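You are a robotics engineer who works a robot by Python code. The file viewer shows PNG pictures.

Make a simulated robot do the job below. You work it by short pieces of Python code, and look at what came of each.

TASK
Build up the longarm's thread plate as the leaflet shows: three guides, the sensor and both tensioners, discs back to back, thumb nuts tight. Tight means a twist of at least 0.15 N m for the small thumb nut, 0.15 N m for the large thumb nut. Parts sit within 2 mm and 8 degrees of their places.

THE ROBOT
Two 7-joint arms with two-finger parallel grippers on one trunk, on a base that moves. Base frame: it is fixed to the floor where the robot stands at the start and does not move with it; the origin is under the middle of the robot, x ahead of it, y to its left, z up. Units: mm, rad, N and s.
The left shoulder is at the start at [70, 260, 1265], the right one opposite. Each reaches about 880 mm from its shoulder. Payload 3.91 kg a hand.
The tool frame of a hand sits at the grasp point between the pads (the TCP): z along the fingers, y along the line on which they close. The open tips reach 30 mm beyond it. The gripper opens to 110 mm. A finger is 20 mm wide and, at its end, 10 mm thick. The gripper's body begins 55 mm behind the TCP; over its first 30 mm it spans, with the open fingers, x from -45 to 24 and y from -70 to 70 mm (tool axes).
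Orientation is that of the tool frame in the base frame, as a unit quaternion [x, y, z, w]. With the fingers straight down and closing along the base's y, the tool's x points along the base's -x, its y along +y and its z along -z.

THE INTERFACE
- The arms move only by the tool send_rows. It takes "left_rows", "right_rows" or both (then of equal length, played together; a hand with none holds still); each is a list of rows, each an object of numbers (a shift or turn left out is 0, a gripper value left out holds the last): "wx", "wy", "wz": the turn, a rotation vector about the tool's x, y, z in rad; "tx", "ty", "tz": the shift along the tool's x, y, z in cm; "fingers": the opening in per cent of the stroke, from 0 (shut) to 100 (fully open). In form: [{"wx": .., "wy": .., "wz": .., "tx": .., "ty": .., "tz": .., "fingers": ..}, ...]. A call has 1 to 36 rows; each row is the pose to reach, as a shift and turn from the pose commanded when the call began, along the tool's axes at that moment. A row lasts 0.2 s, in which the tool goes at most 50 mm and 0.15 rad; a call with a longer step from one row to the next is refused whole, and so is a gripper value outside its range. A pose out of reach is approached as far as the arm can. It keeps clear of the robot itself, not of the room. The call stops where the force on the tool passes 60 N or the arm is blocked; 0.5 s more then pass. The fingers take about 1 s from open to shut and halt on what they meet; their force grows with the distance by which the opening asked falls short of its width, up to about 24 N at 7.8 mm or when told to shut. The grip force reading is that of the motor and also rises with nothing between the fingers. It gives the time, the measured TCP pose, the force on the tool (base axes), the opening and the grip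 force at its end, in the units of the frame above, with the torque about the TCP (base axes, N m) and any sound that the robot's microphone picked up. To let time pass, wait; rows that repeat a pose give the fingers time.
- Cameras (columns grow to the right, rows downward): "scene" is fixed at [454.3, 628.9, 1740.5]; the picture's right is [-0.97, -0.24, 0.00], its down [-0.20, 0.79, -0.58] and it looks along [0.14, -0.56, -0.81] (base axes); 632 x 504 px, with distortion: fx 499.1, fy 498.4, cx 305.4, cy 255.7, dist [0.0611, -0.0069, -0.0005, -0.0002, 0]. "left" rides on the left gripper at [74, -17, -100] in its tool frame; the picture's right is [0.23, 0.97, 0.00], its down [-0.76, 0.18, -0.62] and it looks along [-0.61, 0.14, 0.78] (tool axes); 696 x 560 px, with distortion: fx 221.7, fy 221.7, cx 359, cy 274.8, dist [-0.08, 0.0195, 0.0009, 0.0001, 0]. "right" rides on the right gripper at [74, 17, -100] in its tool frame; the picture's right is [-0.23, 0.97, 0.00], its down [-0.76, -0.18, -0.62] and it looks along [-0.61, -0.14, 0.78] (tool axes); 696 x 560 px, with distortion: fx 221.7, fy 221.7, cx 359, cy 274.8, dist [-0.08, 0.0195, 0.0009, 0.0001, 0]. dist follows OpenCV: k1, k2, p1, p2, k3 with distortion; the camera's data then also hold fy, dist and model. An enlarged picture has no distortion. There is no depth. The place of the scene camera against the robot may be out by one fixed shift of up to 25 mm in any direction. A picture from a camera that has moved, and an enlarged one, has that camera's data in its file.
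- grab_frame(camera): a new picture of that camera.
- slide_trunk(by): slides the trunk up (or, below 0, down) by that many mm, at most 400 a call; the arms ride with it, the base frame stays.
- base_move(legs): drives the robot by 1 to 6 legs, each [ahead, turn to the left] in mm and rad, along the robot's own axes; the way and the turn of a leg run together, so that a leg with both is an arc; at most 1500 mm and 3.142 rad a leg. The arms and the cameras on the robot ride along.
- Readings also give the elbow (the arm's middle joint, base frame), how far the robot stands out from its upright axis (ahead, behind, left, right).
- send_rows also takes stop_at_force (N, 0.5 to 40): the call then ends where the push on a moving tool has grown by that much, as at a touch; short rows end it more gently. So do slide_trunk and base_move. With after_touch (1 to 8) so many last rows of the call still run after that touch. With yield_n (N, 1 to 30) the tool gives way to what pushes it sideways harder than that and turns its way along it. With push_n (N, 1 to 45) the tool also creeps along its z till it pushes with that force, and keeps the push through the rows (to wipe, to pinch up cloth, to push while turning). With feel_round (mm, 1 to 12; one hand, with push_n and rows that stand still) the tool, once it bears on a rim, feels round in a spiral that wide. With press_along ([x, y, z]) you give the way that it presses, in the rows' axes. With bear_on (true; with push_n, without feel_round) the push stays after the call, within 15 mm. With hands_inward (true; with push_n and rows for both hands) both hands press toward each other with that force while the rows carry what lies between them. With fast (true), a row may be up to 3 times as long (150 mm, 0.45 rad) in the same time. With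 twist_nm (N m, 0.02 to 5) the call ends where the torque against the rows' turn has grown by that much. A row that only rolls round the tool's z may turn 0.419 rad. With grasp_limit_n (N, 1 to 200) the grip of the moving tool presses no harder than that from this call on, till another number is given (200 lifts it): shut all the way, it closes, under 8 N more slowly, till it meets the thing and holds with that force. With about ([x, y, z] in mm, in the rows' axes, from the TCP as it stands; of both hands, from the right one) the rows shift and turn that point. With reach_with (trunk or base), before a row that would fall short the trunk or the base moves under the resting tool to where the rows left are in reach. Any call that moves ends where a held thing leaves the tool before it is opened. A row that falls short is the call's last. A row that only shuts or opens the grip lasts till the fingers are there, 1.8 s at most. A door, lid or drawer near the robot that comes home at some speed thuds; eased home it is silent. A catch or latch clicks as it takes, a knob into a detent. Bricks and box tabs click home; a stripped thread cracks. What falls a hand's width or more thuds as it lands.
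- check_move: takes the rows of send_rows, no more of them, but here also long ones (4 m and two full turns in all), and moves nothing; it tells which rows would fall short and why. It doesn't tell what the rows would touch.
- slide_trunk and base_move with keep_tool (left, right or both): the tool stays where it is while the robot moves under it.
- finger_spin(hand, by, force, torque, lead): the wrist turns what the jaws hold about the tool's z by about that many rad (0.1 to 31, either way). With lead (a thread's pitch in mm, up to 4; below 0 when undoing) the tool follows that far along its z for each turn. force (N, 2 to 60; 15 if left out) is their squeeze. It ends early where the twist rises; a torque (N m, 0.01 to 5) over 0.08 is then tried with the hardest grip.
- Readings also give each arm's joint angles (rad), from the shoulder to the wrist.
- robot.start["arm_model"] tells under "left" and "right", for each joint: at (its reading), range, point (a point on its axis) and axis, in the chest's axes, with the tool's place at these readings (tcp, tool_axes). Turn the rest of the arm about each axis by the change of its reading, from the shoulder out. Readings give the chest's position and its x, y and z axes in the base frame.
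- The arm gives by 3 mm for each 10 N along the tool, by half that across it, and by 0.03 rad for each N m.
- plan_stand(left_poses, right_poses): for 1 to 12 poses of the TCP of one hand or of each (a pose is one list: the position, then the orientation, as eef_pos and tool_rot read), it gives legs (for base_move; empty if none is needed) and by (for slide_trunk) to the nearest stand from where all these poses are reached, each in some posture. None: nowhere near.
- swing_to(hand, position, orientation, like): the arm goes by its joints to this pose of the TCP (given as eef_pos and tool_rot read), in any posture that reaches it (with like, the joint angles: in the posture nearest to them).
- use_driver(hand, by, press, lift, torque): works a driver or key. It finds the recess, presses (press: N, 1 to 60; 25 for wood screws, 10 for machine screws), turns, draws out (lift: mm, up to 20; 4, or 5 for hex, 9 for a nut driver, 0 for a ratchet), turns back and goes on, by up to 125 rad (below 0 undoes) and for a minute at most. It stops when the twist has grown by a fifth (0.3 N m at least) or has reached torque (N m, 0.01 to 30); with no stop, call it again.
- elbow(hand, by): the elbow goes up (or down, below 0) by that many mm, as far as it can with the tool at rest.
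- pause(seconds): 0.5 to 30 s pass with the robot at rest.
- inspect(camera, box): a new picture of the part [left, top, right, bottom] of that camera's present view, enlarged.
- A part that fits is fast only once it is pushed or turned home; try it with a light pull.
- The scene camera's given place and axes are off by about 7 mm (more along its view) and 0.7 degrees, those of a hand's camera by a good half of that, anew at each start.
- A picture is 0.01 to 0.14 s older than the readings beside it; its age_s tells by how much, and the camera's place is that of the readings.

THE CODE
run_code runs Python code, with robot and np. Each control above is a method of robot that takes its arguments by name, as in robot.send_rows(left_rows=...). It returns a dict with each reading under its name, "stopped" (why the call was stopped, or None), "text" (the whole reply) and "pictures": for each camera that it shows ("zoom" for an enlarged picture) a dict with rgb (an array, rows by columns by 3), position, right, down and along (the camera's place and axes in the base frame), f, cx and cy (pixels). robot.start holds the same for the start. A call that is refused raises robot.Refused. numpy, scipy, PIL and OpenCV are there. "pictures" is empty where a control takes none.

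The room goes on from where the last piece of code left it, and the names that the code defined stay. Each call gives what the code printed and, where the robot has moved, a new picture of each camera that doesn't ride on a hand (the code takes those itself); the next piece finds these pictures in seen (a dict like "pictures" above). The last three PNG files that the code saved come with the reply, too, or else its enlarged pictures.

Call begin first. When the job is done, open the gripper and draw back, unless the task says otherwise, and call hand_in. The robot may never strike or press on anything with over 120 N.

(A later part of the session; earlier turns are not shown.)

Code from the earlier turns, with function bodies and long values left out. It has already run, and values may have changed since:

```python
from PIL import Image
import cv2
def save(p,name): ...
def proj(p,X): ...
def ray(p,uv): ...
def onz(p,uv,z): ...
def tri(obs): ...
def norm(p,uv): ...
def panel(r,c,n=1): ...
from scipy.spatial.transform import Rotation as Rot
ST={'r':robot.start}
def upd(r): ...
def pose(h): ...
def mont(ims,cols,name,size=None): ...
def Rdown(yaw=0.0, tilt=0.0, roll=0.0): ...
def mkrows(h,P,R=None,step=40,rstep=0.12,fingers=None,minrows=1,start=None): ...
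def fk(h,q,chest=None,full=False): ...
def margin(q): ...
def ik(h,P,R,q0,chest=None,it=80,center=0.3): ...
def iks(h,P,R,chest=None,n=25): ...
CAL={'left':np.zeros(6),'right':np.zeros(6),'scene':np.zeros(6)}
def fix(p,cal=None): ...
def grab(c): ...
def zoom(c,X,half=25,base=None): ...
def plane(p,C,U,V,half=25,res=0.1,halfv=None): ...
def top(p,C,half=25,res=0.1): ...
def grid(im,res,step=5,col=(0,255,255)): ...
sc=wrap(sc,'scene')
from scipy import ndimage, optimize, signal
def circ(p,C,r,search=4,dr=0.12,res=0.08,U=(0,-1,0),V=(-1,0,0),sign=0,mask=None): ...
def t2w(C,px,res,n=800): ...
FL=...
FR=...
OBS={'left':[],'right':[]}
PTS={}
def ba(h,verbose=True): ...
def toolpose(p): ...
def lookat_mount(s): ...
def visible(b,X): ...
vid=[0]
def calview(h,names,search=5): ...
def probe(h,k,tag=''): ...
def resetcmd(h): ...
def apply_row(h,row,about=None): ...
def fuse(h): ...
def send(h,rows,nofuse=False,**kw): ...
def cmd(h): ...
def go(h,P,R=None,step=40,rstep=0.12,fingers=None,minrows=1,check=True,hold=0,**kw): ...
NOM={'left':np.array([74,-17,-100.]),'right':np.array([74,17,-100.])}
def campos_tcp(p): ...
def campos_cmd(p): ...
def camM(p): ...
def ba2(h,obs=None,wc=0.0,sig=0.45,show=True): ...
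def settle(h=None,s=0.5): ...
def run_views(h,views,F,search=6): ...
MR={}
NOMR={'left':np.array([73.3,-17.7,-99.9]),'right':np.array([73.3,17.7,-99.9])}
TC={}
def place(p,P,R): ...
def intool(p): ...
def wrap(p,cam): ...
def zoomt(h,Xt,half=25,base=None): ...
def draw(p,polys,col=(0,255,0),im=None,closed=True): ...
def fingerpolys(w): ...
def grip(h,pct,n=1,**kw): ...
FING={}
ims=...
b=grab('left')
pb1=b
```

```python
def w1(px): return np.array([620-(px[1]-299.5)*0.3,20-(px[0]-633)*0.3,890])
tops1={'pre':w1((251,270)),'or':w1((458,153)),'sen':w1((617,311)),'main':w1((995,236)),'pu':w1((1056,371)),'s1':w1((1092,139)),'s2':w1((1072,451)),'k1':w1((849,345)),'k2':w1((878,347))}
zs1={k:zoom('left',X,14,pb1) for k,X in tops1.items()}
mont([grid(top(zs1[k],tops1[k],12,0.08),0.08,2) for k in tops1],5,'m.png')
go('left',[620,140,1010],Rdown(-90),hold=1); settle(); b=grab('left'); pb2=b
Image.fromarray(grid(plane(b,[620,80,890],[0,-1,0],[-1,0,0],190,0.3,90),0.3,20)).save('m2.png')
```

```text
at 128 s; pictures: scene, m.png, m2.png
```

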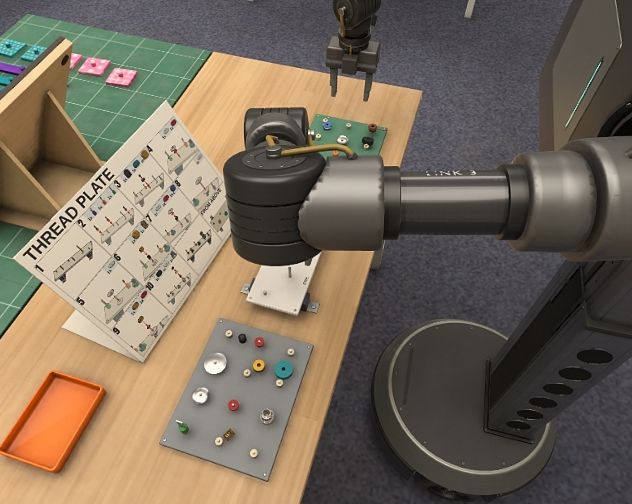

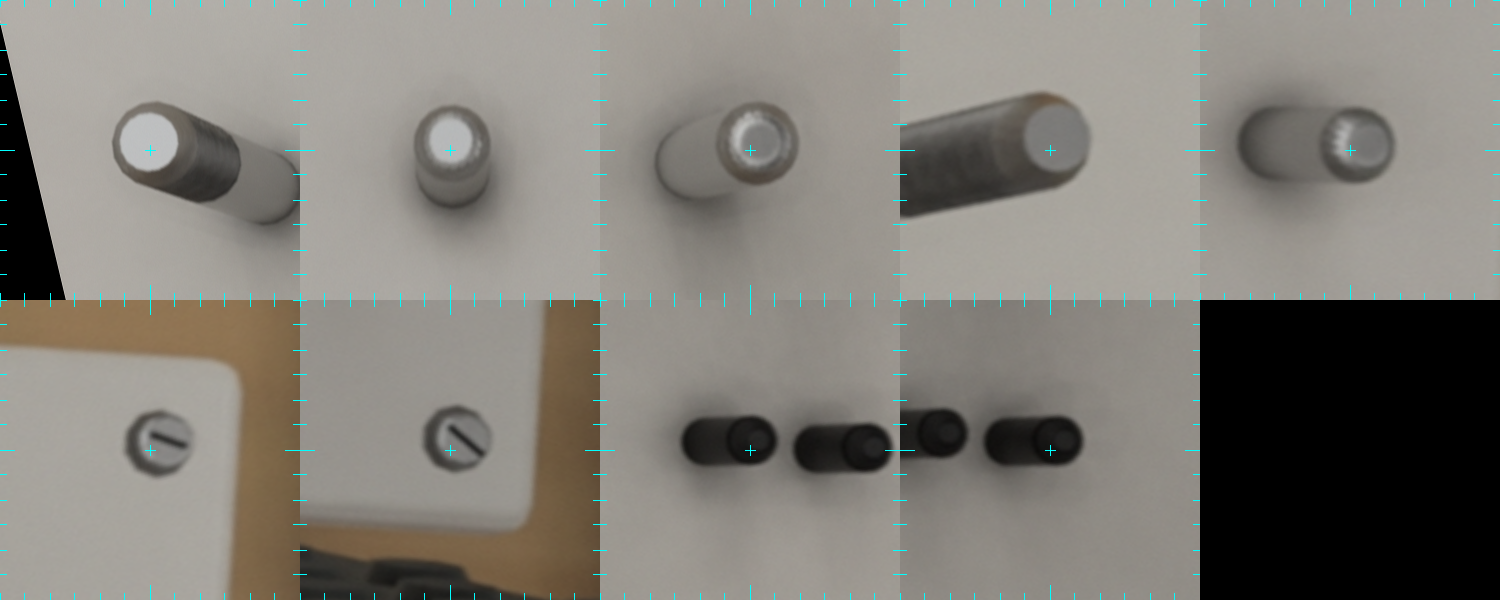

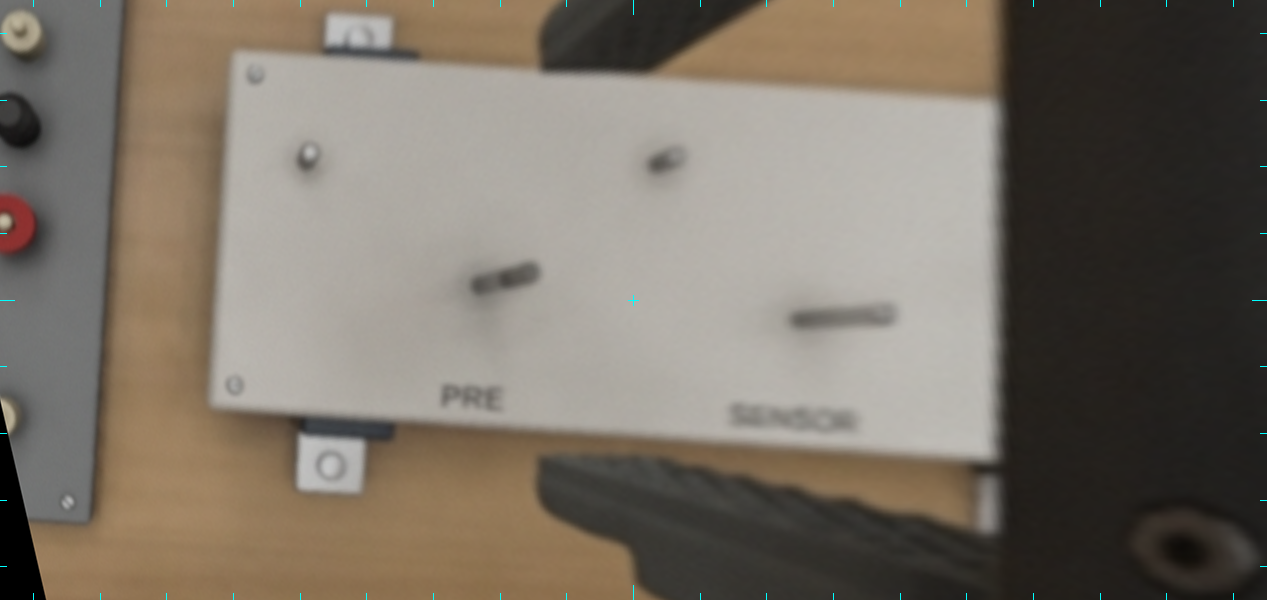

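```python
def w2(px): return np.array([620-(px[1]-299.5)*0.3,80-(px[0]-633)*0.3,890])
def both(a,b): return tri([(pb1,proj(pb1,w1(a))[0]),(pb2,proj(pb2,w2(b))[0])])[0]
PTS['pre']=(both((251,268),(530,271)),2.0); PTS['or']=(both((458,151),(675,156)),1.6); PTS['sen']=(both((619,309),(887,313)),1.55)
def vert(p,base,topX):
    o=p['position']; d=topX-o; t=((base-o)[:2]@d[:2])/(d[:2]@d[:2]); return o+t*d
PTS['main']=(vert(pb1,w1((854,267)),w1((997,233))),2.0)
PTS['pu']=(onz(pb1,proj(pb1,w1((1061,369)))[0],PTS['or'][0][2]),1.6)
PTS['gr']=(onz(pb2,proj(pb2,w2((309,152)))[0],PTS['or'][0][2]),1.6)
PTS['s1']=(w1((1094,137)),2.6);PTS['s2']=(w1((1074,448)),2.6);PTS['s3']=(w2((256,74)),2.6);PTS['s4']=(w2((234,385)),2.6)
PL=['gr','pre','or','sen','main','pu','s1','s2','s3','s4']
for k in PL: print(k,PTS[k])
def occluded(b,X,w):
    # is the ray to X cut by the fingers or the body?
    Xt=b['R'].inv().apply(np.array(X)-b['P']); o=TC[b['cam']][0]
    S=o+(Xt-o)*np.linspace(0,1,120)[:,None]
    ay=np.abs(S[:,1])
    f=(np.abs(S[:,0])<15)&(S[:,2]<34)&(S[:,2]>-60)&(ay>w/2-4)&(ay<w/2+20)
    body=(S[:,2]<-45)&(S[:,0]<29)
    return bool(f.any() or body.any())
def calview(h,names,search=2,minscore=0.75,pr_=True,store=None):
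    vid[0]+=1; b=grab(h); ims=[]; w=ST['r'][h+'_grip_width']; s=''
    for k in names:
        X,r_=PTS[k]
        if not visible(b,X) or occluded(b,X,w): continue
        d=X-b['position']
        if np.degrees(np.arccos(-d[2]/np.linalg.norm(d)))>48: continue
        c=circ(zoom(h,X,r_+8,b),X,r_,search=search,dr=0.08,res=0.05)
        s+=' %s(%.1f %.1f r%.2f s%.2f)'%(k,*(c['X']-X)[:2],c['r'],c['score'])
        if c['score']>minscore: (OBS[h] if store is None else store).append((k,vid[0],c))
        ims.append(c['vis'])
    if pr_: print(s)
    return ims
ims=calview('left',PL,3)
for P,R in [([640,60,1010],Rdown(-90)),([620,-20,1020],Rdown(-90))]:
    go('left',P,R,hold=1); settle(); ims+=calview('left',PL,3)
mont(ims,10,'m.png',(180,180))
```

```text
gr (array([662.08, 178.38, 897.78]), 1.6)
pre (array([625.38, 125.73, 922.53]), 2.0)
or (array([661.74,  72.4 , 897.78]), 1.6)
sen (array([615.02,  29.42, 917.06]), 1.55)
main (array([630.17, -46.2 , 954.15]), 2.0)
pu (array([ 599.3 , -102.56,  897.78]), 1.6)
s1 (array([ 668.75, -118.3 ,  890.  ]), 2.6)
s2 (array([ 575.45, -112.3 ,  890.  ]), 2.6)
s3 (array([687.65, 193.1 , 890.  ]), 2.6)
s4 (array([594.35, 199.7 , 890.  ]), 2.6)
 gr(0.6 -0.5 r1.72 s0.92) pre(-0.4 -0.9 r2.10 s0.69) or(-0.2 -1.4 r1.71 s0.61) s3(0.4 0.2 r2.63 s0.93) s4(0.4 -0.3 r2.63 s0.93)
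 gr(1.4 -0.7 r1.73 s0.91) pre(0.3 -1.0 r2.01 s0.90) or(0.9 -1.0 r1.69 s0.53) sen(0.3 -1.6 r1.61 s0.65) s3(1.5 -0.5 r2.65 s0.93)
 or(0.9 -0.5 r1.74 s0.92) sen(0.6 -0.5 r1.67 s0.87) main(0.0 -0.9 r2.00 s0.82) pu(-0.3 -0.9 r1.63 s0.69) s1(-0.0 -1.2 r2.63 s0.89)
at 131 s; pictures: scene, m.png
```

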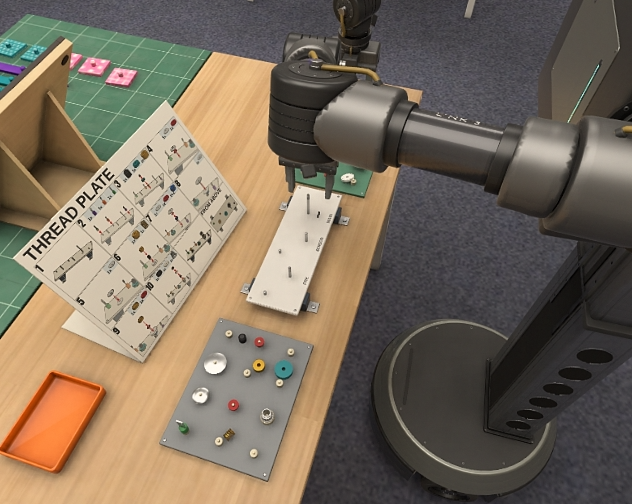

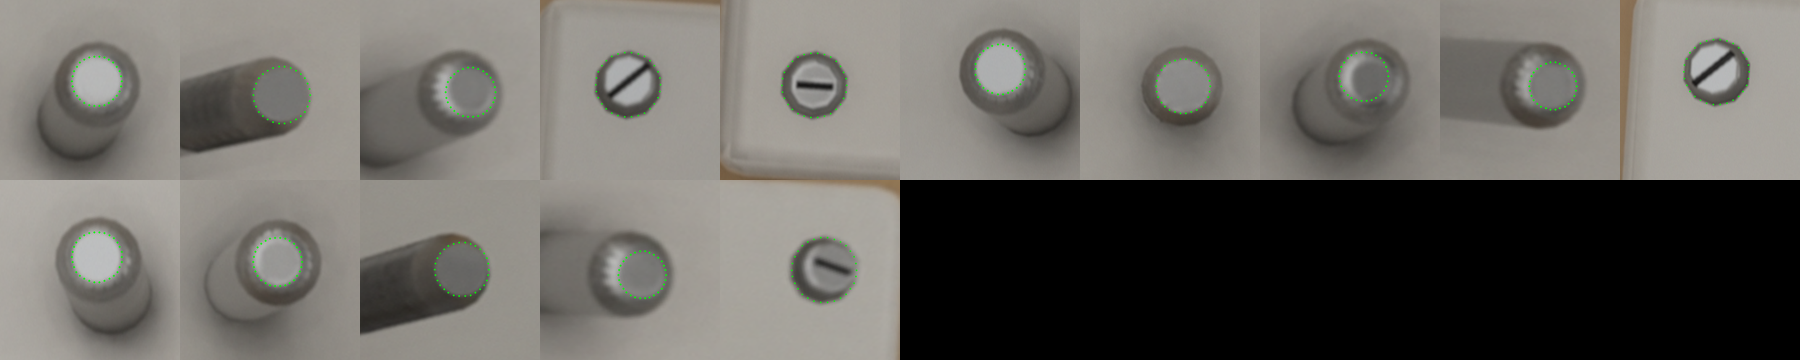

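```python
def run_views(h,views,F,search=2.5,minscore=0.64):
    for P,R in views:
        try: go(h,P,R,hold=1)
        except RuntimeError: continue
        settle(); calview(h,F,search=search,minscore=minscore,pr_=False)
grip('left',100);grip('right',100)
run_views('left',[([620,-70,1010],Rdown(-90)),([620,-40,1010],Rdown(-135)),([590,30,1010],Rdown(-180)),([650,0,1010],Rdown(-30)),([660,100,1000],Rdown(-20)),([620,110,975],Rdown(-90)),([590,140,975],Rdown(-180)),([620,160,975],Rdown(-90)),([620,200,1000],Rdown(-90,-15)),([620,250,1000],Rdown(-90))],PL+list(FL))
go('left',[600,380,1060],Rdown(-90))
run_views('right',[([610,-160,1020],Rdown(90)),([610,-100,1010],Rdown(90)),([620,-40,1010],Rdown(90)),([650,-30,1010],Rdown(45)),([590,-50,1010],Rdown(170)),([600,40,1010],Rdown(135)),([620,60,1010],Rdown(90)),([620,120,1000],Rdown(90)),([620,-60,1010],Rdown(90,-15))],PL+list(FR))
go('right',[600,-280,1060],Rdown(90))
def toolest(p):
    cam=p['cam'];Rt=camM(p)*MR[cam].inv(); a=(p['read_cam']-Rt.apply(NOMR[cam])+p['read_tcp'])/2
    if np.linalg.norm(p['cmdP']-a)<2.2: a=0.65*a+0.35*p['cmdP']
    return a,Rt
def ba3():
    obs=OBS['left']+OBS['right']; names=sorted({o[0] for o in obs}); vs=sorted({o[1] for o in obs}); nv=len(vs); n=len(names)
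    V={v:c['p'] for k,v,c in obs}; T=[toolest(V[v]) for v in vs]
    P0=np.array([t[0] for t in T]); R0=Rot.concatenate([t[1] for t in T]); hi=np.array([V[v]['cam']=='right' for v in vs]).astype(int)
    ki=np.array([names.index(o[0]) for o in obs]); vi=np.array([vs.index(o[1]) for o in obs])
    dirs=np.array([[(c['uv'][0]-c['p']['cx'])/c['p']['f'],(c['uv'][1]-c['p']['cy'])/c['p']['f'],1] for k,v,c in obs]); dirs/=np.linalg.norm(dirs,axis=1)[:,None]
    ang=np.array([c['r']/(c['p']['position'][2]-c['X'][2]) for k,v,c in obs])
    sg=np.array([0.0005 if o[0] in PL+['bnut'] else 0.0003 for o in obs]); sr=np.array([0.2 if o[0]=='bnut' else 0.06 for o in obs])
    Rc0=Rot.concatenate([TC['left'][1],TC['right'][1]]); pc0=np.array([TC['left'][0],TC['right'][0]])
    x0=np.r_[np.zeros(12),np.concatenate([np.r_[PTS[k][0],PTS[k][1]] for k in names]),np.zeros(6*nv)]
    def res(x):
        cc=x[:12].reshape(2,6); pts=x[12:12+4*n].reshape(n,4); dv=x[12+4*n:].reshape(nv,6)
        Rt=R0*Rot.from_rotvec(dv[:,3:]*1e-3); Rc=Rc0*Rot.from_rotvec(cc[:,3:]*1e-3)
        pos=P0+dv[:,:3]+Rt.apply((pc0+cc[:,:3])[hi]); Rv=Rt*Rc[hi]
        D=pts[ki,:3]-pos[vi]; dc=Rv[vi].inv().apply(D); dc/=np.linalg.norm(dc,axis=1)[:,None]
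        return np.r_[(np.cross(dc,dirs)/sg[:,None]).ravel(),(ang*(-D[:,2])-pts[ki,3])/sr,dv[:,:3].ravel()/0.42,dv[:,3:].ravel()/0.6,x[:12]/10]
    s=optimize.least_squares(res,x0,loss='soft_l1',f_scale=1.5)
    sd=np.sqrt(np.diag(np.linalg.inv(s.jac.T@s.jac))); cc=s.x[:12].reshape(2,6)
    for i,h in enumerate(['left','right']):
        TC[h]=[pc0[i]+cc[i,:3],Rc0[i]*Rot.from_rotvec(cc[i,3:]*1e-3)]; print(h,TC[h][0],'change',cc[i],'sd',sd[6*i:6*i+6])
    pts=s.x[12:12+4*n].reshape(n,4); dv=s.x[12+4*n:].reshape(nv,6)
    for i,k in enumerate(names): PTS[k]=(pts[i,:3],pts[i,3]); print(k,pts[i],sd[12+4*i:15+4*i],(ki==i).sum())
    print('cost',s.cost,len(obs),'view sd',dv.std(0),'mean L',dv[hi==0].mean(0),'R',dv[hi==1].mean(0))
ba3()
Image.new('RGB',(8,8)).save('m.png')
```

```text
left [ 69.57 -16.6  -98.25] change [-0.17  0.08  0.43  0.49  1.19 -1.63] sd [0.17 0.15 0.33 0.51 0.41 0.4 ]
right [ 74.25  20.36 -99.25] change [-0.16 -0.27  0.92 -0.44  0.23  0.62] sd [0.21 0.18 0.33 0.59 0.5  0.45]
blue [ 660.96 -372.29  870.1     3.51] [0.18 0.19 0.3 ] 16
bnut [633.43 318.84 871.85  10.96] [0.13 0.13 0.29] 23
brown [ 541.82 -381.5   880.1     3.54] [0.18 0.19 0.3 ] 15
f1 [654.71 400.86 871.4    9.48] [0.15 0.15 0.28] 19
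f2 [646.74 273.12 871.43   9.46] [0.13 0.13 0.29] 25
f3 [ 617.72 -193.8   871.81    9.47] [0.13 0.16 0.3 ] 18
gr [662.9  177.92 898.05   1.67] [0.12 0.14 0.32] 9
main [630.83 -48.44 951.31   2.  ] [0.12 0.15 0.33] 7
or [662.25  71.74 898.09   1.69] [0.12 0.13 0.33] 12
pre [625.51 125.15 922.31   1.99] [0.11 0.13 0.31] 11
pu [ 599.35 -102.59  898.36    1.62] [0.13 0.15 0.34] 11
s1 [ 669.35 -119.94  888.45    2.65] [0.14 0.15 0.35] 10
s2 [ 575.61 -114.05  888.54    2.64] [0.14 0.15 0.35] 12
s3 [688.93 193.31 888.16   2.66] [0.13 0.14 0.32] 10
s4 [595.1  199.14 888.18   2.65] [0.12 0.13 0.31] 10
sen [615.54  28.71 916.63   1.61] [0.11 0.13 0.33] 13
spacer [ 585.36 -286.07  866.14    7.03] [0.15 0.16 0.29] 18
teal [586.96 313.61 867.9   16.96] [0.13 0.13 0.28] 22
cost 200.5393515485831 261 view sd [0.34 0.33 0.28 0.2  0.15 0.55] mean L [-0.03 -0.02 -0.01  0.   -0.    0.  ] R [ 0.01  0.03  0.01 -0.02 -0.    0.05]
at 186 s; pictures: scene, m.png
```

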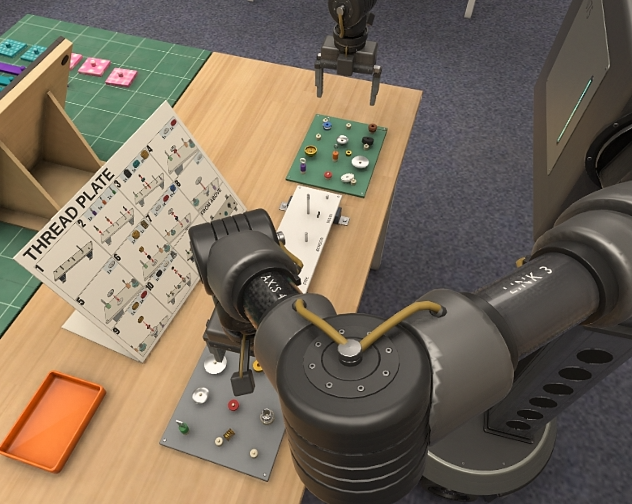

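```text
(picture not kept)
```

```python
import pickle
sc0=wrap(sc,'scene') if 'raw_pos' not in sc else sc
# scene calibration from the first enlarged pictures (pixels read by eye)
def zp(f,cx,cy): 
    d=dict(sc0); d.pop('dist',None); d.pop('fy',None); d.update(f=f,cx=cx,cy=cy); return d
zpl=zp(1573.3,332.8,269.9); zg=zp(2529.4,153.7,760.3)
data=[(zpl,(315,55),'s1'),(zpl,(434,69),'s2'),(zpl,(160,403),'s3'),(zpl,(300,442),'s4'),(zpl,(341,76),'main'),(zpl,(283,305),'pre'),(zpl,(335,197),'sen'),(zg,(263,97),'blue'),(zg,(493,106),'brown'),(zg,(372,237),'spacer'),(sc0,(284,369),'teal'),(sc0,(233,405),'f1')]
def rs(c): return np.concatenate([(proj(fix(p,c),PTS[k][0])[0]-uv)*(1500/p['f'] if p['f']>600 else 1) for p,uv,k in data]+[c[:3]/20])
s=optimize.least_squares(rs,np.zeros(6),x_scale=[1,1,1,.001,.001,.001]); CAL['scene']=s.x; print(s.x[:3],np.degrees(s.x[3:]),np.abs(s.fun).max())
sc1=fix(sc0)
BL=onz(sc1,(142,362),854);BR=onz(sc1,(247,210),854); print(BL,BR,np.linalg.norm(BL-BR))
e=(BR-BL)/np.linalg.norm(BR-BL)
o,d=ray(sc1,(13,259)); TL=o+d*((BL-o)@e)/(d@e); TR=TL+BR-BL; print(TL,TR,proj(sc1,TR))
LU=e; LV=(BL-TL)/np.linalg.norm(BL-TL)
def lp(x,y): return TL+(BR-BL)*x/1500+(BL-TL)*y/1062
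grip('left',0)
go('left',[640,100,1060],Rdown(-90)); go('left',[680,-30,1030],Rdown(-90),hold=1); settle(); b=grab('left')
ims=[]
for x,y,hf in [(1210,900,27),(1400,900,27),(870,850,27),(1020,860,27)]:
    z=zoom('left',lp(x,y),hf,b); ims.append(plane(z,lp(x,y),LU,LV,hf+3,0.07))
mont(ims,2,'m.png',(700,700))
```

```text
[ 11.73  29.35 -18.49] [ 0.35 -1.28  0.94] 10.785881877830239
[856.27 356.52 854.  ] [781.08 -53.34 854.  ] 416.7035563632845
[1004.81  329.27 1107.16] [ 929.62  -80.59 1107.16] [[164.75 103.75]]
at 191 s; pictures: scene, m.png
```

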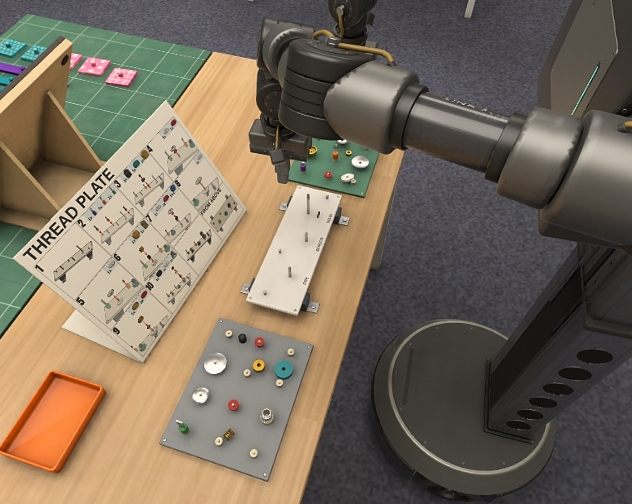

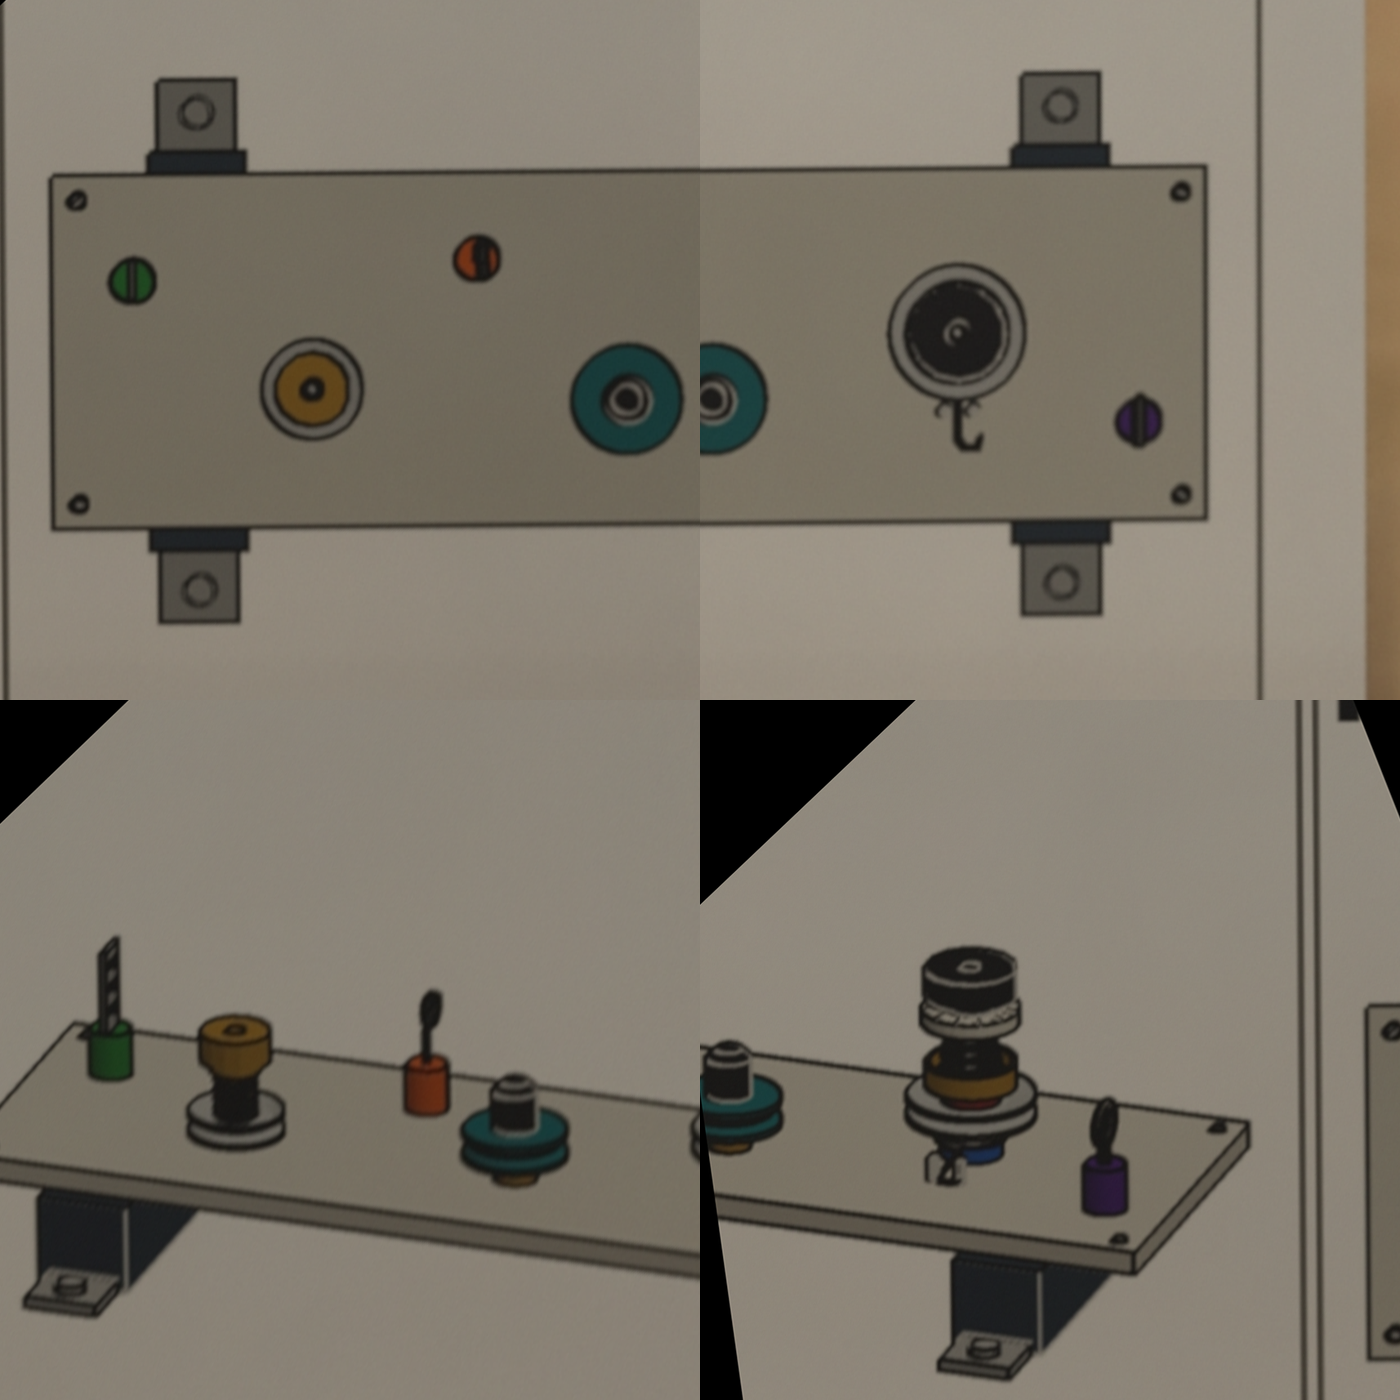

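```python
def cam_at(h,C,R): return np.array(C,float)-R.apply(TC[h][0])
def above(h,X,ztcp,yaw):
    R=Rdown(yaw); P=cam_at(h,[X[0],X[1],0],R); P[2]=ztcp; go(h,P,R,hold=1); settle(); return grab(h)
def side(p,C,half=15,res=0.08,halfv=None):
    d=np.array(C,float)-p['position']; d[2]=0; d/=np.linalg.norm(d)
    return plane(p,C,[d[1],-d[0],0],[0,0,-1],half,res,halfv)
PYAW=np.degrees(np.arctan2(*( (PTS['s1'][0]+PTS['s3'][0]-PTS['s2'][0]-PTS['s4'][0])[[1,0]]))); 
v=(PTS['s3'][0]+PTS['s4'][0]-PTS['s1'][0]-PTS['s2'][0]); PYAW2=np.degrees(np.arctan2(-v[0],v[1])); print(PYAW,PYAW2); PYAW=PYAW2
G0=onz(sc1,(184,428),880); O0=onz(sc1,(335.3,155),880); U0=onz(sc1,(303,168),880); print(G0,O0,U0)
go('left',[640,100,1060],Rdown(-90))
b=above('left',G0,990,-90); zG=zoom('left',G0,20,b)
b=above('right',O0,990,90); zO=zoom('right',O0,20,b)
b=above('right',U0,990,90); zU=zoom('right',U0,20,b)
mont([grid(top(z,[X[0],X[1],886],16,0.06),0.06,2) for z,X in[(zG,G0),(zO,O0),(zU,U0)]],3,'m.png')
```

```text
-3.578285338270249 -3.5690731158790476
[721.82 459.4  880.  ] [ 612.68 -252.71  880.  ] [ 679.57 -191.47  880.  ]
at 200 s; pictures: scene, m.png
```

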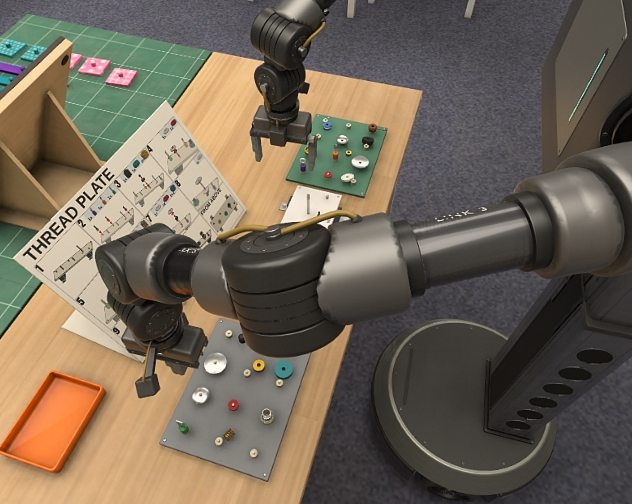

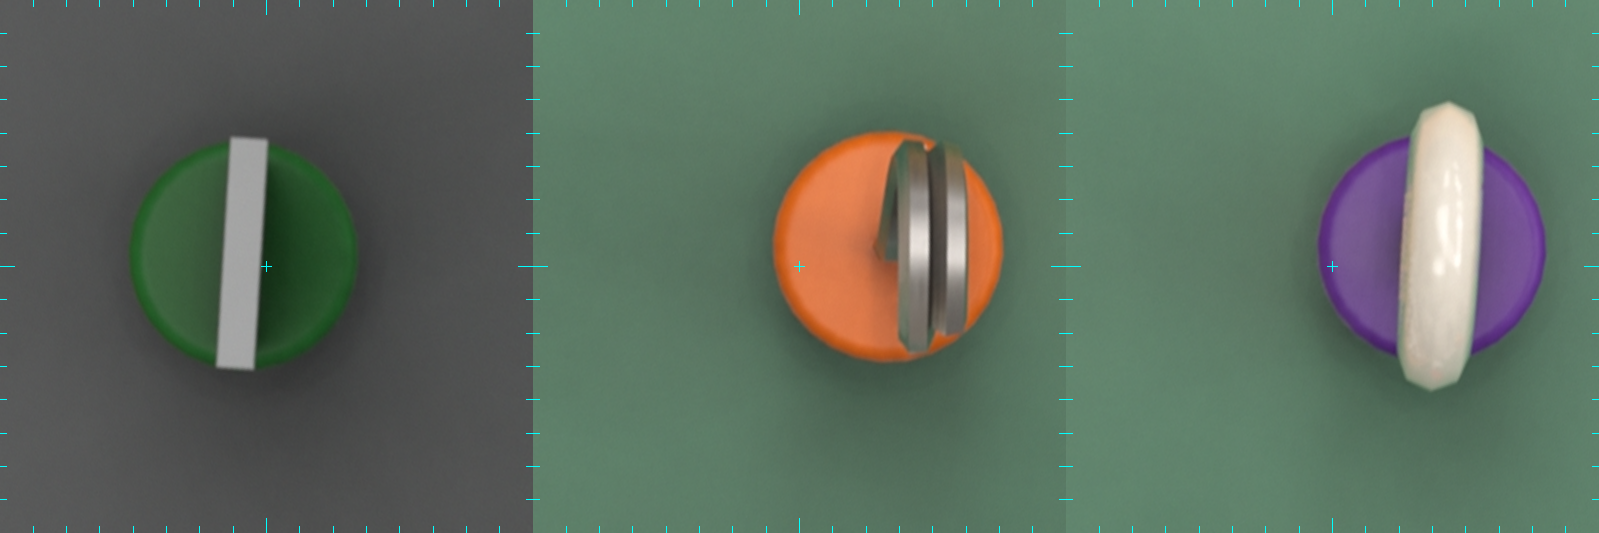

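```python
cG=circ(zG,[G0[0]+0.7,G0[1]+1.3,885],6.9,search=1.5); cO=circ(zO,[O0[0]+1.2,O0[1]-5.3,885],6.9,search=1.5); cU=circ(zU,[U0[0]+1.2,U0[1]-6,885],6.9,search=1.5)
for c in(cG,cO,cU): print(c['X'],c['r'],c['score'])
go('right',[620,-280,1040],Rdown(90))
YL=-180+PYAW; YR=180+PYAW
go('left',[715,440,1000],Rdown(-135),fingers=28)
go('left',[cG['X'][0],cG['X'][1],960],Rdown(YL),hold=1); settle(); print(ST['r']['left_joint angles'],ST['r']['left_grip_width'])
b=grab('left'); z=zoom('left',[cG['X'][0],cG['X'][1],885],26,b)
mont([z['rgb'],grid(side(z,[cG['X'][0],cG['X'][1],885],16,0.11,31),0.11,5)],2,'m.png')
```

```text
[722.48 460.8  885.  ] 6.86405199380525 0.8584075570106506
[ 613.86 -258.05  885.  ] 6.915548305684405 0.9248808026313782
[ 680.68 -197.46  885.  ] 6.848610732587235 0.6814966201782227
[1.44, 0.588, -2.222, 0.894, -0.904, 0.332, -1.178] 31.1
at 206 s; pictures: scene, m.png
```

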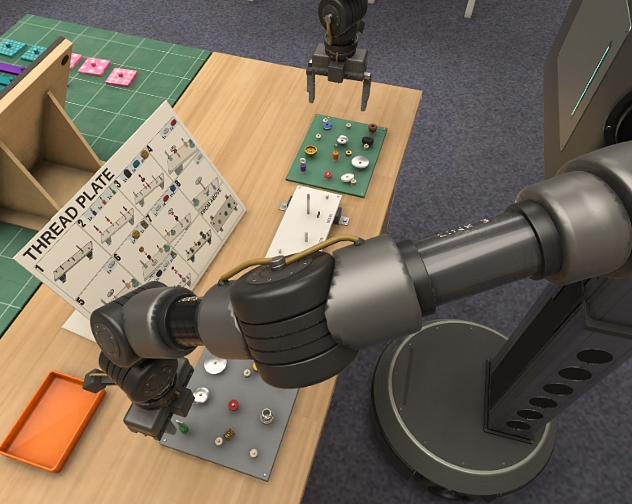

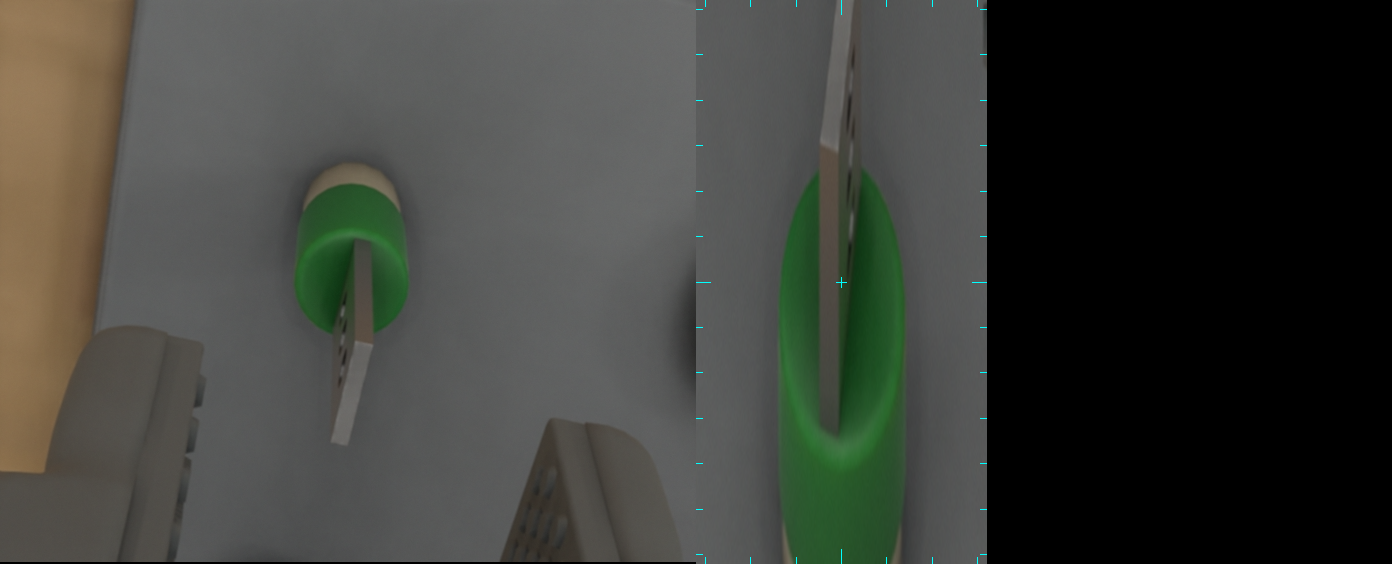

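```python
def basis(n):
    n=np.array(n,float);n/=np.linalg.norm(n); a=np.cross(n,[0,1,0] if abs(n[1])<0.9 else [1,0,0]);a/=np.linalg.norm(a); return a,np.cross(n,a),n
def edges(p,C,n,model,N=60):
    # model items: ('all'|'near'|'far', r, h) circles at height h along n; ('side', r, h0, h1[, r1])
    a,b_,n=basis(n); d=p['position']-C; d=d-n*(d@n); D=np.linalg.norm(d); u=d/D; v=np.cross(n,u); X=[];T=[]
    for m in model:
        if m[0]=='side':
            r,h0,h1=m[1:4]; r1=m[4] if len(m)>4 else r
            for s in(-1,1):
                ang=np.arccos(np.clip(r/D,0,1))*s; e=np.cos(ang)*u+np.sin(ang)*v
                t=np.linspace(0,1,max(4,int(abs(h1-h0)*1.5)))[:,None]
                X.append(C+e*(r+(r1-r)*t)+n*(h0+(h1-h0)*t)); T.append(np.tile(n*(h1-h0)+e*(r1-r),(len(t),1))/abs(h1-h0))
        else:
            r,h=m[1:3]; lim=np.radians(m[3]) if len(m)>3 else 1.35
            th={'all':np.linspace(-np.pi,np.pi,N,endpoint=False),'near':np.linspace(-lim,lim,N//2),'far':np.pi+np.linspace(-lim,lim,N//2)}[m[0]][:,None]
            X.append(C+n*h+r*(np.cos(th)*u+np.sin(th)*v)); T.append(-np.sin(th)*u+np.cos(th)*v)
    return np.vstack(X),np.vstack(T)
def rapid(ps,fn,x0,sig,searches=(12,7,4,3),excl=None):
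    if isinstance(ps,dict): ps=[ps]
    G=[]
    for p in ps:
        f=cv2.GaussianBlur(np.sqrt(p['rgb'].astype(np.float32)+8),(0,0),1.0); G.append((cv2.Sobel(f,cv2.CV_32F,1,0)/8,cv2.Sobel(f,cv2.CV_32F,0,1)/8))
    x=np.array(x0,float); x0=x.copy(); sig=np.array(sig,float)
    for S in searches:
        M=[]
        for p,(gx,gy) in zip(ps,G):
            X,T=fn(p,x); uv=proj(p,X); t=proj(p,X+0.05*T)-uv; t/=np.linalg.norm(t,axis=1)[:,None]; nn=np.c_[-t[:,1],t[:,0]]
            s=np.arange(-S,S+.01,0.25); xs=(uv[:,:1]+nn[:,:1]*s).astype(np.float32); ys=(uv[:,1:]+nn[:,1:]*s).astype(np.float32)
            g=cv2.remap(gx,xs,ys,cv2.INTER_CUBIC)*nn[:,0,None,None]+cv2.remap(gy,xs,ys,cv2.INTER_CUBIC)*nn[:,1,None,None]
            g=np.sqrt((g**2).sum(2))
            pk=np.zeros_like(g); pk[:,1:-1]=g[:,1:-1]*((g[:,1:-1]>=g[:,:-2])&(g[:,1:-1]>g[:,2:]))
            k=(np.sqrt(pk)*np.exp(-0.5*(s/(0.9*S))**2)).argmax(1); gm=pk[np.arange(len(k)),k]
            w=np.clip(gm/0.15,0,1)*(gm>0.03)
            if excl is not None: w=w*(~excl(p,X))
            M.append((uv+nn*s[k][:,None],nn,w))
        def res(y):
            return np.concatenate([((proj(p,fn(p,y)[0])-m[0])*m[1]).sum(1)*m[2] for p,m in zip(ps,M)]+[(y-x0)/sig*0.7])
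        so=optimize.least_squares(res,x,loss='cauchy',f_scale=max(0.7,S/6),x_scale=np.minimum(sig,1)); x=so.x
    vis=[];good=[]
    for p,m in zip(ps,M):
        uv=proj(p,fn(p,x)[0]); e=np.abs(((uv-m[0])*m[1]).sum(1)); ok=(e<1.2)&(m[2]>0.2); im=p['rgb'].copy(); good.append(ok.mean())
        for q,o in zip(uv,ok): cv2.circle(im,(int(q[0]*16),int(q[1]*16)),20,(0,255,0) if o else (255,0,255),-1,cv2.LINE_AA,4)
        vis.append(im)
    return x,np.round(good,2),vis
def crop(im,uv,hw):
    x0=int(np.clip(uv[0]-hw,0,max(0,im.shape[1]-2*hw))); y0=int(np.clip(uv[1]-hw,0,max(0,im.shape[0]-2*hw))); return im[y0:y0+2*hw,x0:x0+2*hw]
UP=np.array([0,0,1.])
fn=lambda p,x: edges(p,np.array([x[0],x[1],0]),UP,[('near',x[4],x[2]),('side',x[4],x[2]+1,x[3]-1),('far',x[4],x[3]),('near',x[4],x[5],50)])
x,g,vis=rapid(z,fn,[cG['X'][0],cG['X'][1],868,884,7,858],[0.3,0.3,3,3,0.3,3]); print(x,g)
Image.fromarray(vis[0]).save('m.png')
```

```text
Traceback (most recent call last):
  File "code32", line 50, in <module>
    x,g,vis=rapid(z,fn,[cG['X'][0],cG['X'][1],868,884,7,858],[0.3,0.3,3,3,0.3,3]); print(x,g)
            ~~~~~^^^^^^^^^^^^^^^^^^^^^^^^^^^^^^^^^^^^^^^^^^^^^^^^^^^^^^^^^^^^^^^^
  File "code32", line 39, in rapid
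    so=optimize.least_squares(res,x,loss='cauchy',f_scale=max(0.7,S/6),x_scale=np.minimum(sig,1)); x=so.x
  File "code32", line 38, in res
    return np.concatenate([((proj(p,fn(p,y)[0])-m[0])*m[1]).sum(1)*m[2] for p,m in zip(ps,M)]+[(y-x0)/sig*0.7])
                             ~~~~~~~~~~~~~~~~~~^~~~~
ValueError: operands could not be broadcast together with shapes (130,2) (132,2)
at 206 s; pictures: none, as the robot has not moved
```

```python
def edges(p,C,n,model,N=60):
    a,b_,n=basis(n); C=np.array(C,float); d=p['position']-C; d=d-n*(d@n); D=np.linalg.norm(d); u=d/D; v=np.cross(n,u); X=[];T=[]
    for m in model:
        if m[0]=='side':
            r,h0,h1=m[1:4]; r1=m[4] if len(m)>4 else r
            for s in(-1,1):
                ang=np.arccos(np.clip(r/D,0,1))*s; e=np.cos(ang)*u+np.sin(ang)*v
                t=np.linspace(0,1,12)[:,None]
                X.append(C+e*(r+(r1-r)*t)+n*(h0+(h1-h0)*t)); T.append(np.tile(n*(h1-h0)+e*(r1-r),(len(t),1))/abs(h1-h0))
        else:
            r,h=m[1:3]; lim=np.radians(m[3]) if len(m)>3 else 1.35
            th={'all':np.linspace(-np.pi,np.pi,N,endpoint=False),'near':np.linspace(-lim,lim,N//2),'far':np.pi+np.linspace(-lim,lim,N//2)}[m[0]][:,None]
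            X.append(C+n*h+r*(np.cos(th)*u+np.sin(th)*v)); T.append(-np.sin(th)*u+np.cos(th)*v)
    return np.vstack(X),np.vstack(T)
x,g,vis=rapid(z,fn,[cG['X'][0],cG['X'][1],868,884,7,858],[0.3,0.3,3,3,0.3,3]); print(x,g)
Image.fromarray(vis[0]).save('m.png')
```

```text
[722.46 460.84 867.46 883.03   6.85 859.94] [0.89]
at 206 s; pictures: m.png
```

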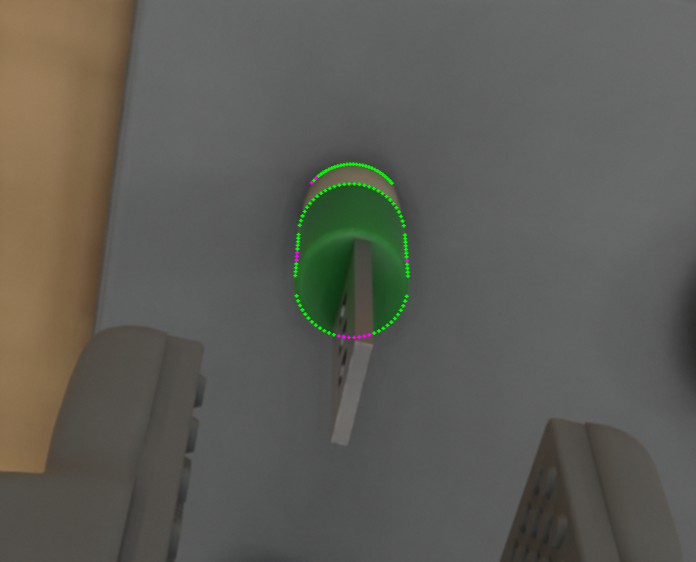

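```python
MOD={'guide':[('near',6.88,0),('side',6.88,1,14.5),('far',6.88,15.5,60)]}
def finger_excl(w):
    def f(p,X):
        Xt=p['R'].inv().apply(X-p['P']); o=TC[p['cam']][0]
        S=o+(Xt[:,None,:]-o)*np.linspace(0.4,1,150)[None,:,None]
        ay=np.abs(S[...,1])
        return ((np.abs(S[...,0])<10.6)&(S[...,2]<30.6)&(ay>w/2-0.3)&(ay<w/2+16)).any(1)
    return f
def locate(h,X,model,half=22,sig=(3,3,0.02),n=UP,b=None,searches=(14,8,4,3)):
    # X: world point of the part's reference (h=0); returns fitted world point
    b=grab(h) if b is None else b
    hs=[m[2] for m in model]; z=zoom(h,np.array(X)+np.array(n)*np.mean(hs),half,b)
    x,g,vis=rapid(z,lambda p,x: edges(p,x,n,model),X,sig,searches,excl=finger_excl(ST['r'][h+'_grip_width']))
    xt=b['R'].inv().apply(x-b['P'])
    return dict(X=x,Xt=xt,g=g[0],vis=vis[0],b=b,z=z)
def rel(h,d,**kw):
    P,R=cmd(h); kw.setdefault('check',False); return go(h,P+np.array(d,float),R,**kw)
def force(h): 
    r=ST['r']; return np.array(r.get(h+'_mean force',r[h+'_wrist_force']))
XG=np.array([722.5,460.8,868.0])
go('left',[XG[0],XG[1],925],Rdown(YL)); 
r=go('left',[XG[0],XG[1],901],Rdown(YL),step=8,stop_at_force=5); settle()
m=locate('left',XG,MOD['guide']); print(m['X'],m['Xt'],m['g'],force('left'))
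Image.fromarray(m['vis']).save('m.png')
```

```text
[721.88 460.14 866.64] [-0.88 -0.03 34.19] 0.67 [-0.23 -0.18 -0.26]
at 209 s; pictures: scene, m.png
```

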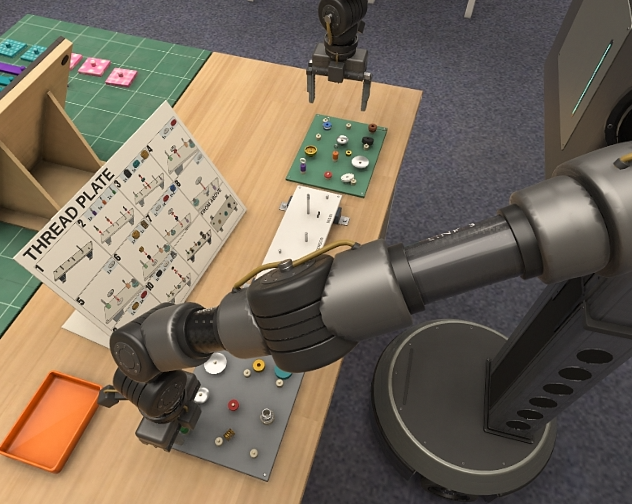

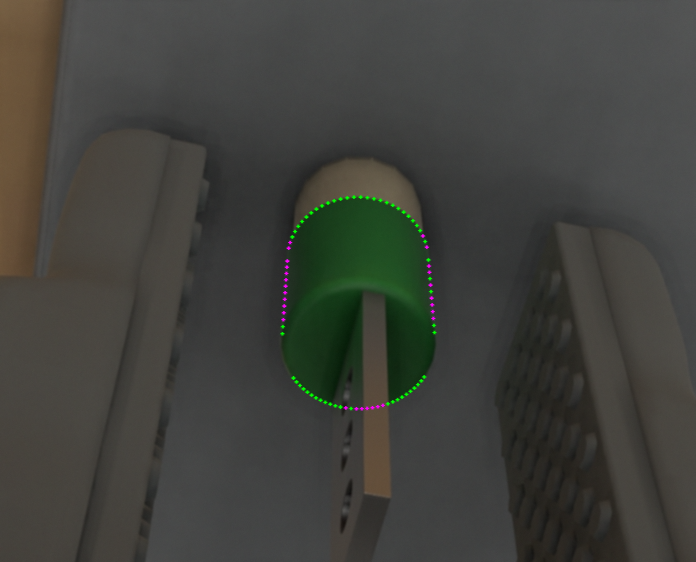

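```python
def rapid(ps,fn,x0,sig,searches=(12,7,4,3),excl=None):
    if isinstance(ps,dict): ps=[ps]
    G=[]
    for p in ps:
        f=cv2.GaussianBlur(np.sqrt(p['rgb'].astype(np.float32)+8),(0,0),1.0); G.append((cv2.Sobel(f,cv2.CV_32F,1,0)/8,cv2.Sobel(f,cv2.CV_32F,0,1)/8))
    x=np.array(x0,float); x0=x.copy(); sig=np.array(sig,float)
    for S in searches:
        M=[]
        for p,(gx,gy) in zip(ps,G):
            X,T=fn(p,x); uv=proj(p,X); t=proj(p,X+0.05*T)-uv; t/=np.linalg.norm(t,axis=1)[:,None]; nn=np.c_[-t[:,1],t[:,0]]
            s=np.arange(-S,S+.01,0.25); xs=(uv[:,:1]+nn[:,:1]*s).astype(np.float32); ys=(uv[:,1:]+nn[:,1:]*s).astype(np.float32)
            g=cv2.remap(gx,xs,ys,cv2.INTER_CUBIC)*nn[:,0,None,None]+cv2.remap(gy,xs,ys,cv2.INTER_CUBIC)*nn[:,1,None,None]
            g=np.sqrt((g**2).sum(2))
            pk=np.zeros_like(g); pk[:,1:-1]=g[:,1:-1]*((g[:,1:-1]>=g[:,:-2])&(g[:,1:-1]>g[:,2:]))
            k=(np.sqrt(pk)*np.exp(-0.5*(s/(0.9*S))**2)).argmax(1); gm=pk[np.arange(len(k)),k]
            w=np.clip(gm/0.15,0,1)*(gm>0.03); ex=np.zeros(len(w),bool) if excl is None else excl(p,X)
            M.append((uv+nn*s[k][:,None],nn,w*~ex,ex))
        fs=max(0.8,S/5)
        def res(y):
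            r=np.concatenate([((proj(p,fn(p,y)[0])-m[0])*m[1]).sum(1)*m[2] for p,m in zip(ps,M)])
            return np.r_[np.sign(r)*fs*np.sqrt(np.log1p((r/fs)**2)),(y-x0)/sig*2]
        so=optimize.least_squares(res,x,x_scale=np.minimum(sig,1)); x=so.x
    vis=[];good=[]
    for p,m in zip(ps,M):
        uv=proj(p,fn(p,x)[0]); e=np.abs(((uv-m[0])*m[1]).sum(1)); ok=(e<1.5)&(m[2]>0.2); im=p['rgb'].copy(); good.append(ok[~m[3]].mean())
        for q,o,ex in zip(uv,ok,m[3]):
            if not ex: cv2.circle(im,(int(q[0]*16),int(q[1]*16)),18,(0,255,0) if o else (255,0,255),-1,cv2.LINE_AA,4)
        vis.append(im)
    return x,np.round(good,2),vis
m=locate('left',XG,MOD['guide']); print(m['X'],m['Xt'],m['g'])
def close(h,limit=200):
    r=send(h,[dict(fingers=0.)],nofuse=True,grasp_limit_n=limit); r=settle(); print('  closed: width',r[h+'_grip_width'],'force',r[h+'_finger_force'],'F',force(h)); return r
close('left')
m1=locate('left',XG,MOD['guide']); print(m1['X'],m1['Xt'],m1['g'])
r=rel('left',[0,0,12],step=3,stop_at_force=12); print(force('left'))
rel('left',[0,0,50],step=20); settle(); print(ST['r']['left_grip_width'],force('left'))
def inhand(h,Xt,model,half=22,sig=(3,3,0.02),searches=(14,8,4,3),nt=(0,0,-1.)):
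    b=grab(h); hs=[m[2] for m in model]; nt=np.array(nt,float); z=intool(zoomt(h,np.array(Xt)+nt*np.mean(hs),half,b))
    x,g,vis=rapid(z,lambda p,x: edges(p,x,nt,model),Xt,sig,searches,excl=finger_excl(ST['r'][h+'_grip_width']))
    return dict(Xt=x,g=g[0],vis=vis[0],z=z,b=b)
m2=inhand('left',m1['Xt'],MOD['guide']); print(m2['Xt'],m2['g'])
mont([m1['vis'],m2['vis']],2,'m.png')
```

```text
[722.57 460.21 868.  ] [-0.19 -0.14 32.82] 0.6
  closed: width 13.1 force 23.8 F [ 0.19  0.11 -0.14]
[723.37 460.84 868.  ] [ 0.5  -0.19 32.57] 0.58
[ 0.7 -0.1 -0.2]
13.1 [0.16 0.06 0.41]
[ 0.53 -0.26 32.57] 0.7
at 213 s; pictures: scene, m.png
```

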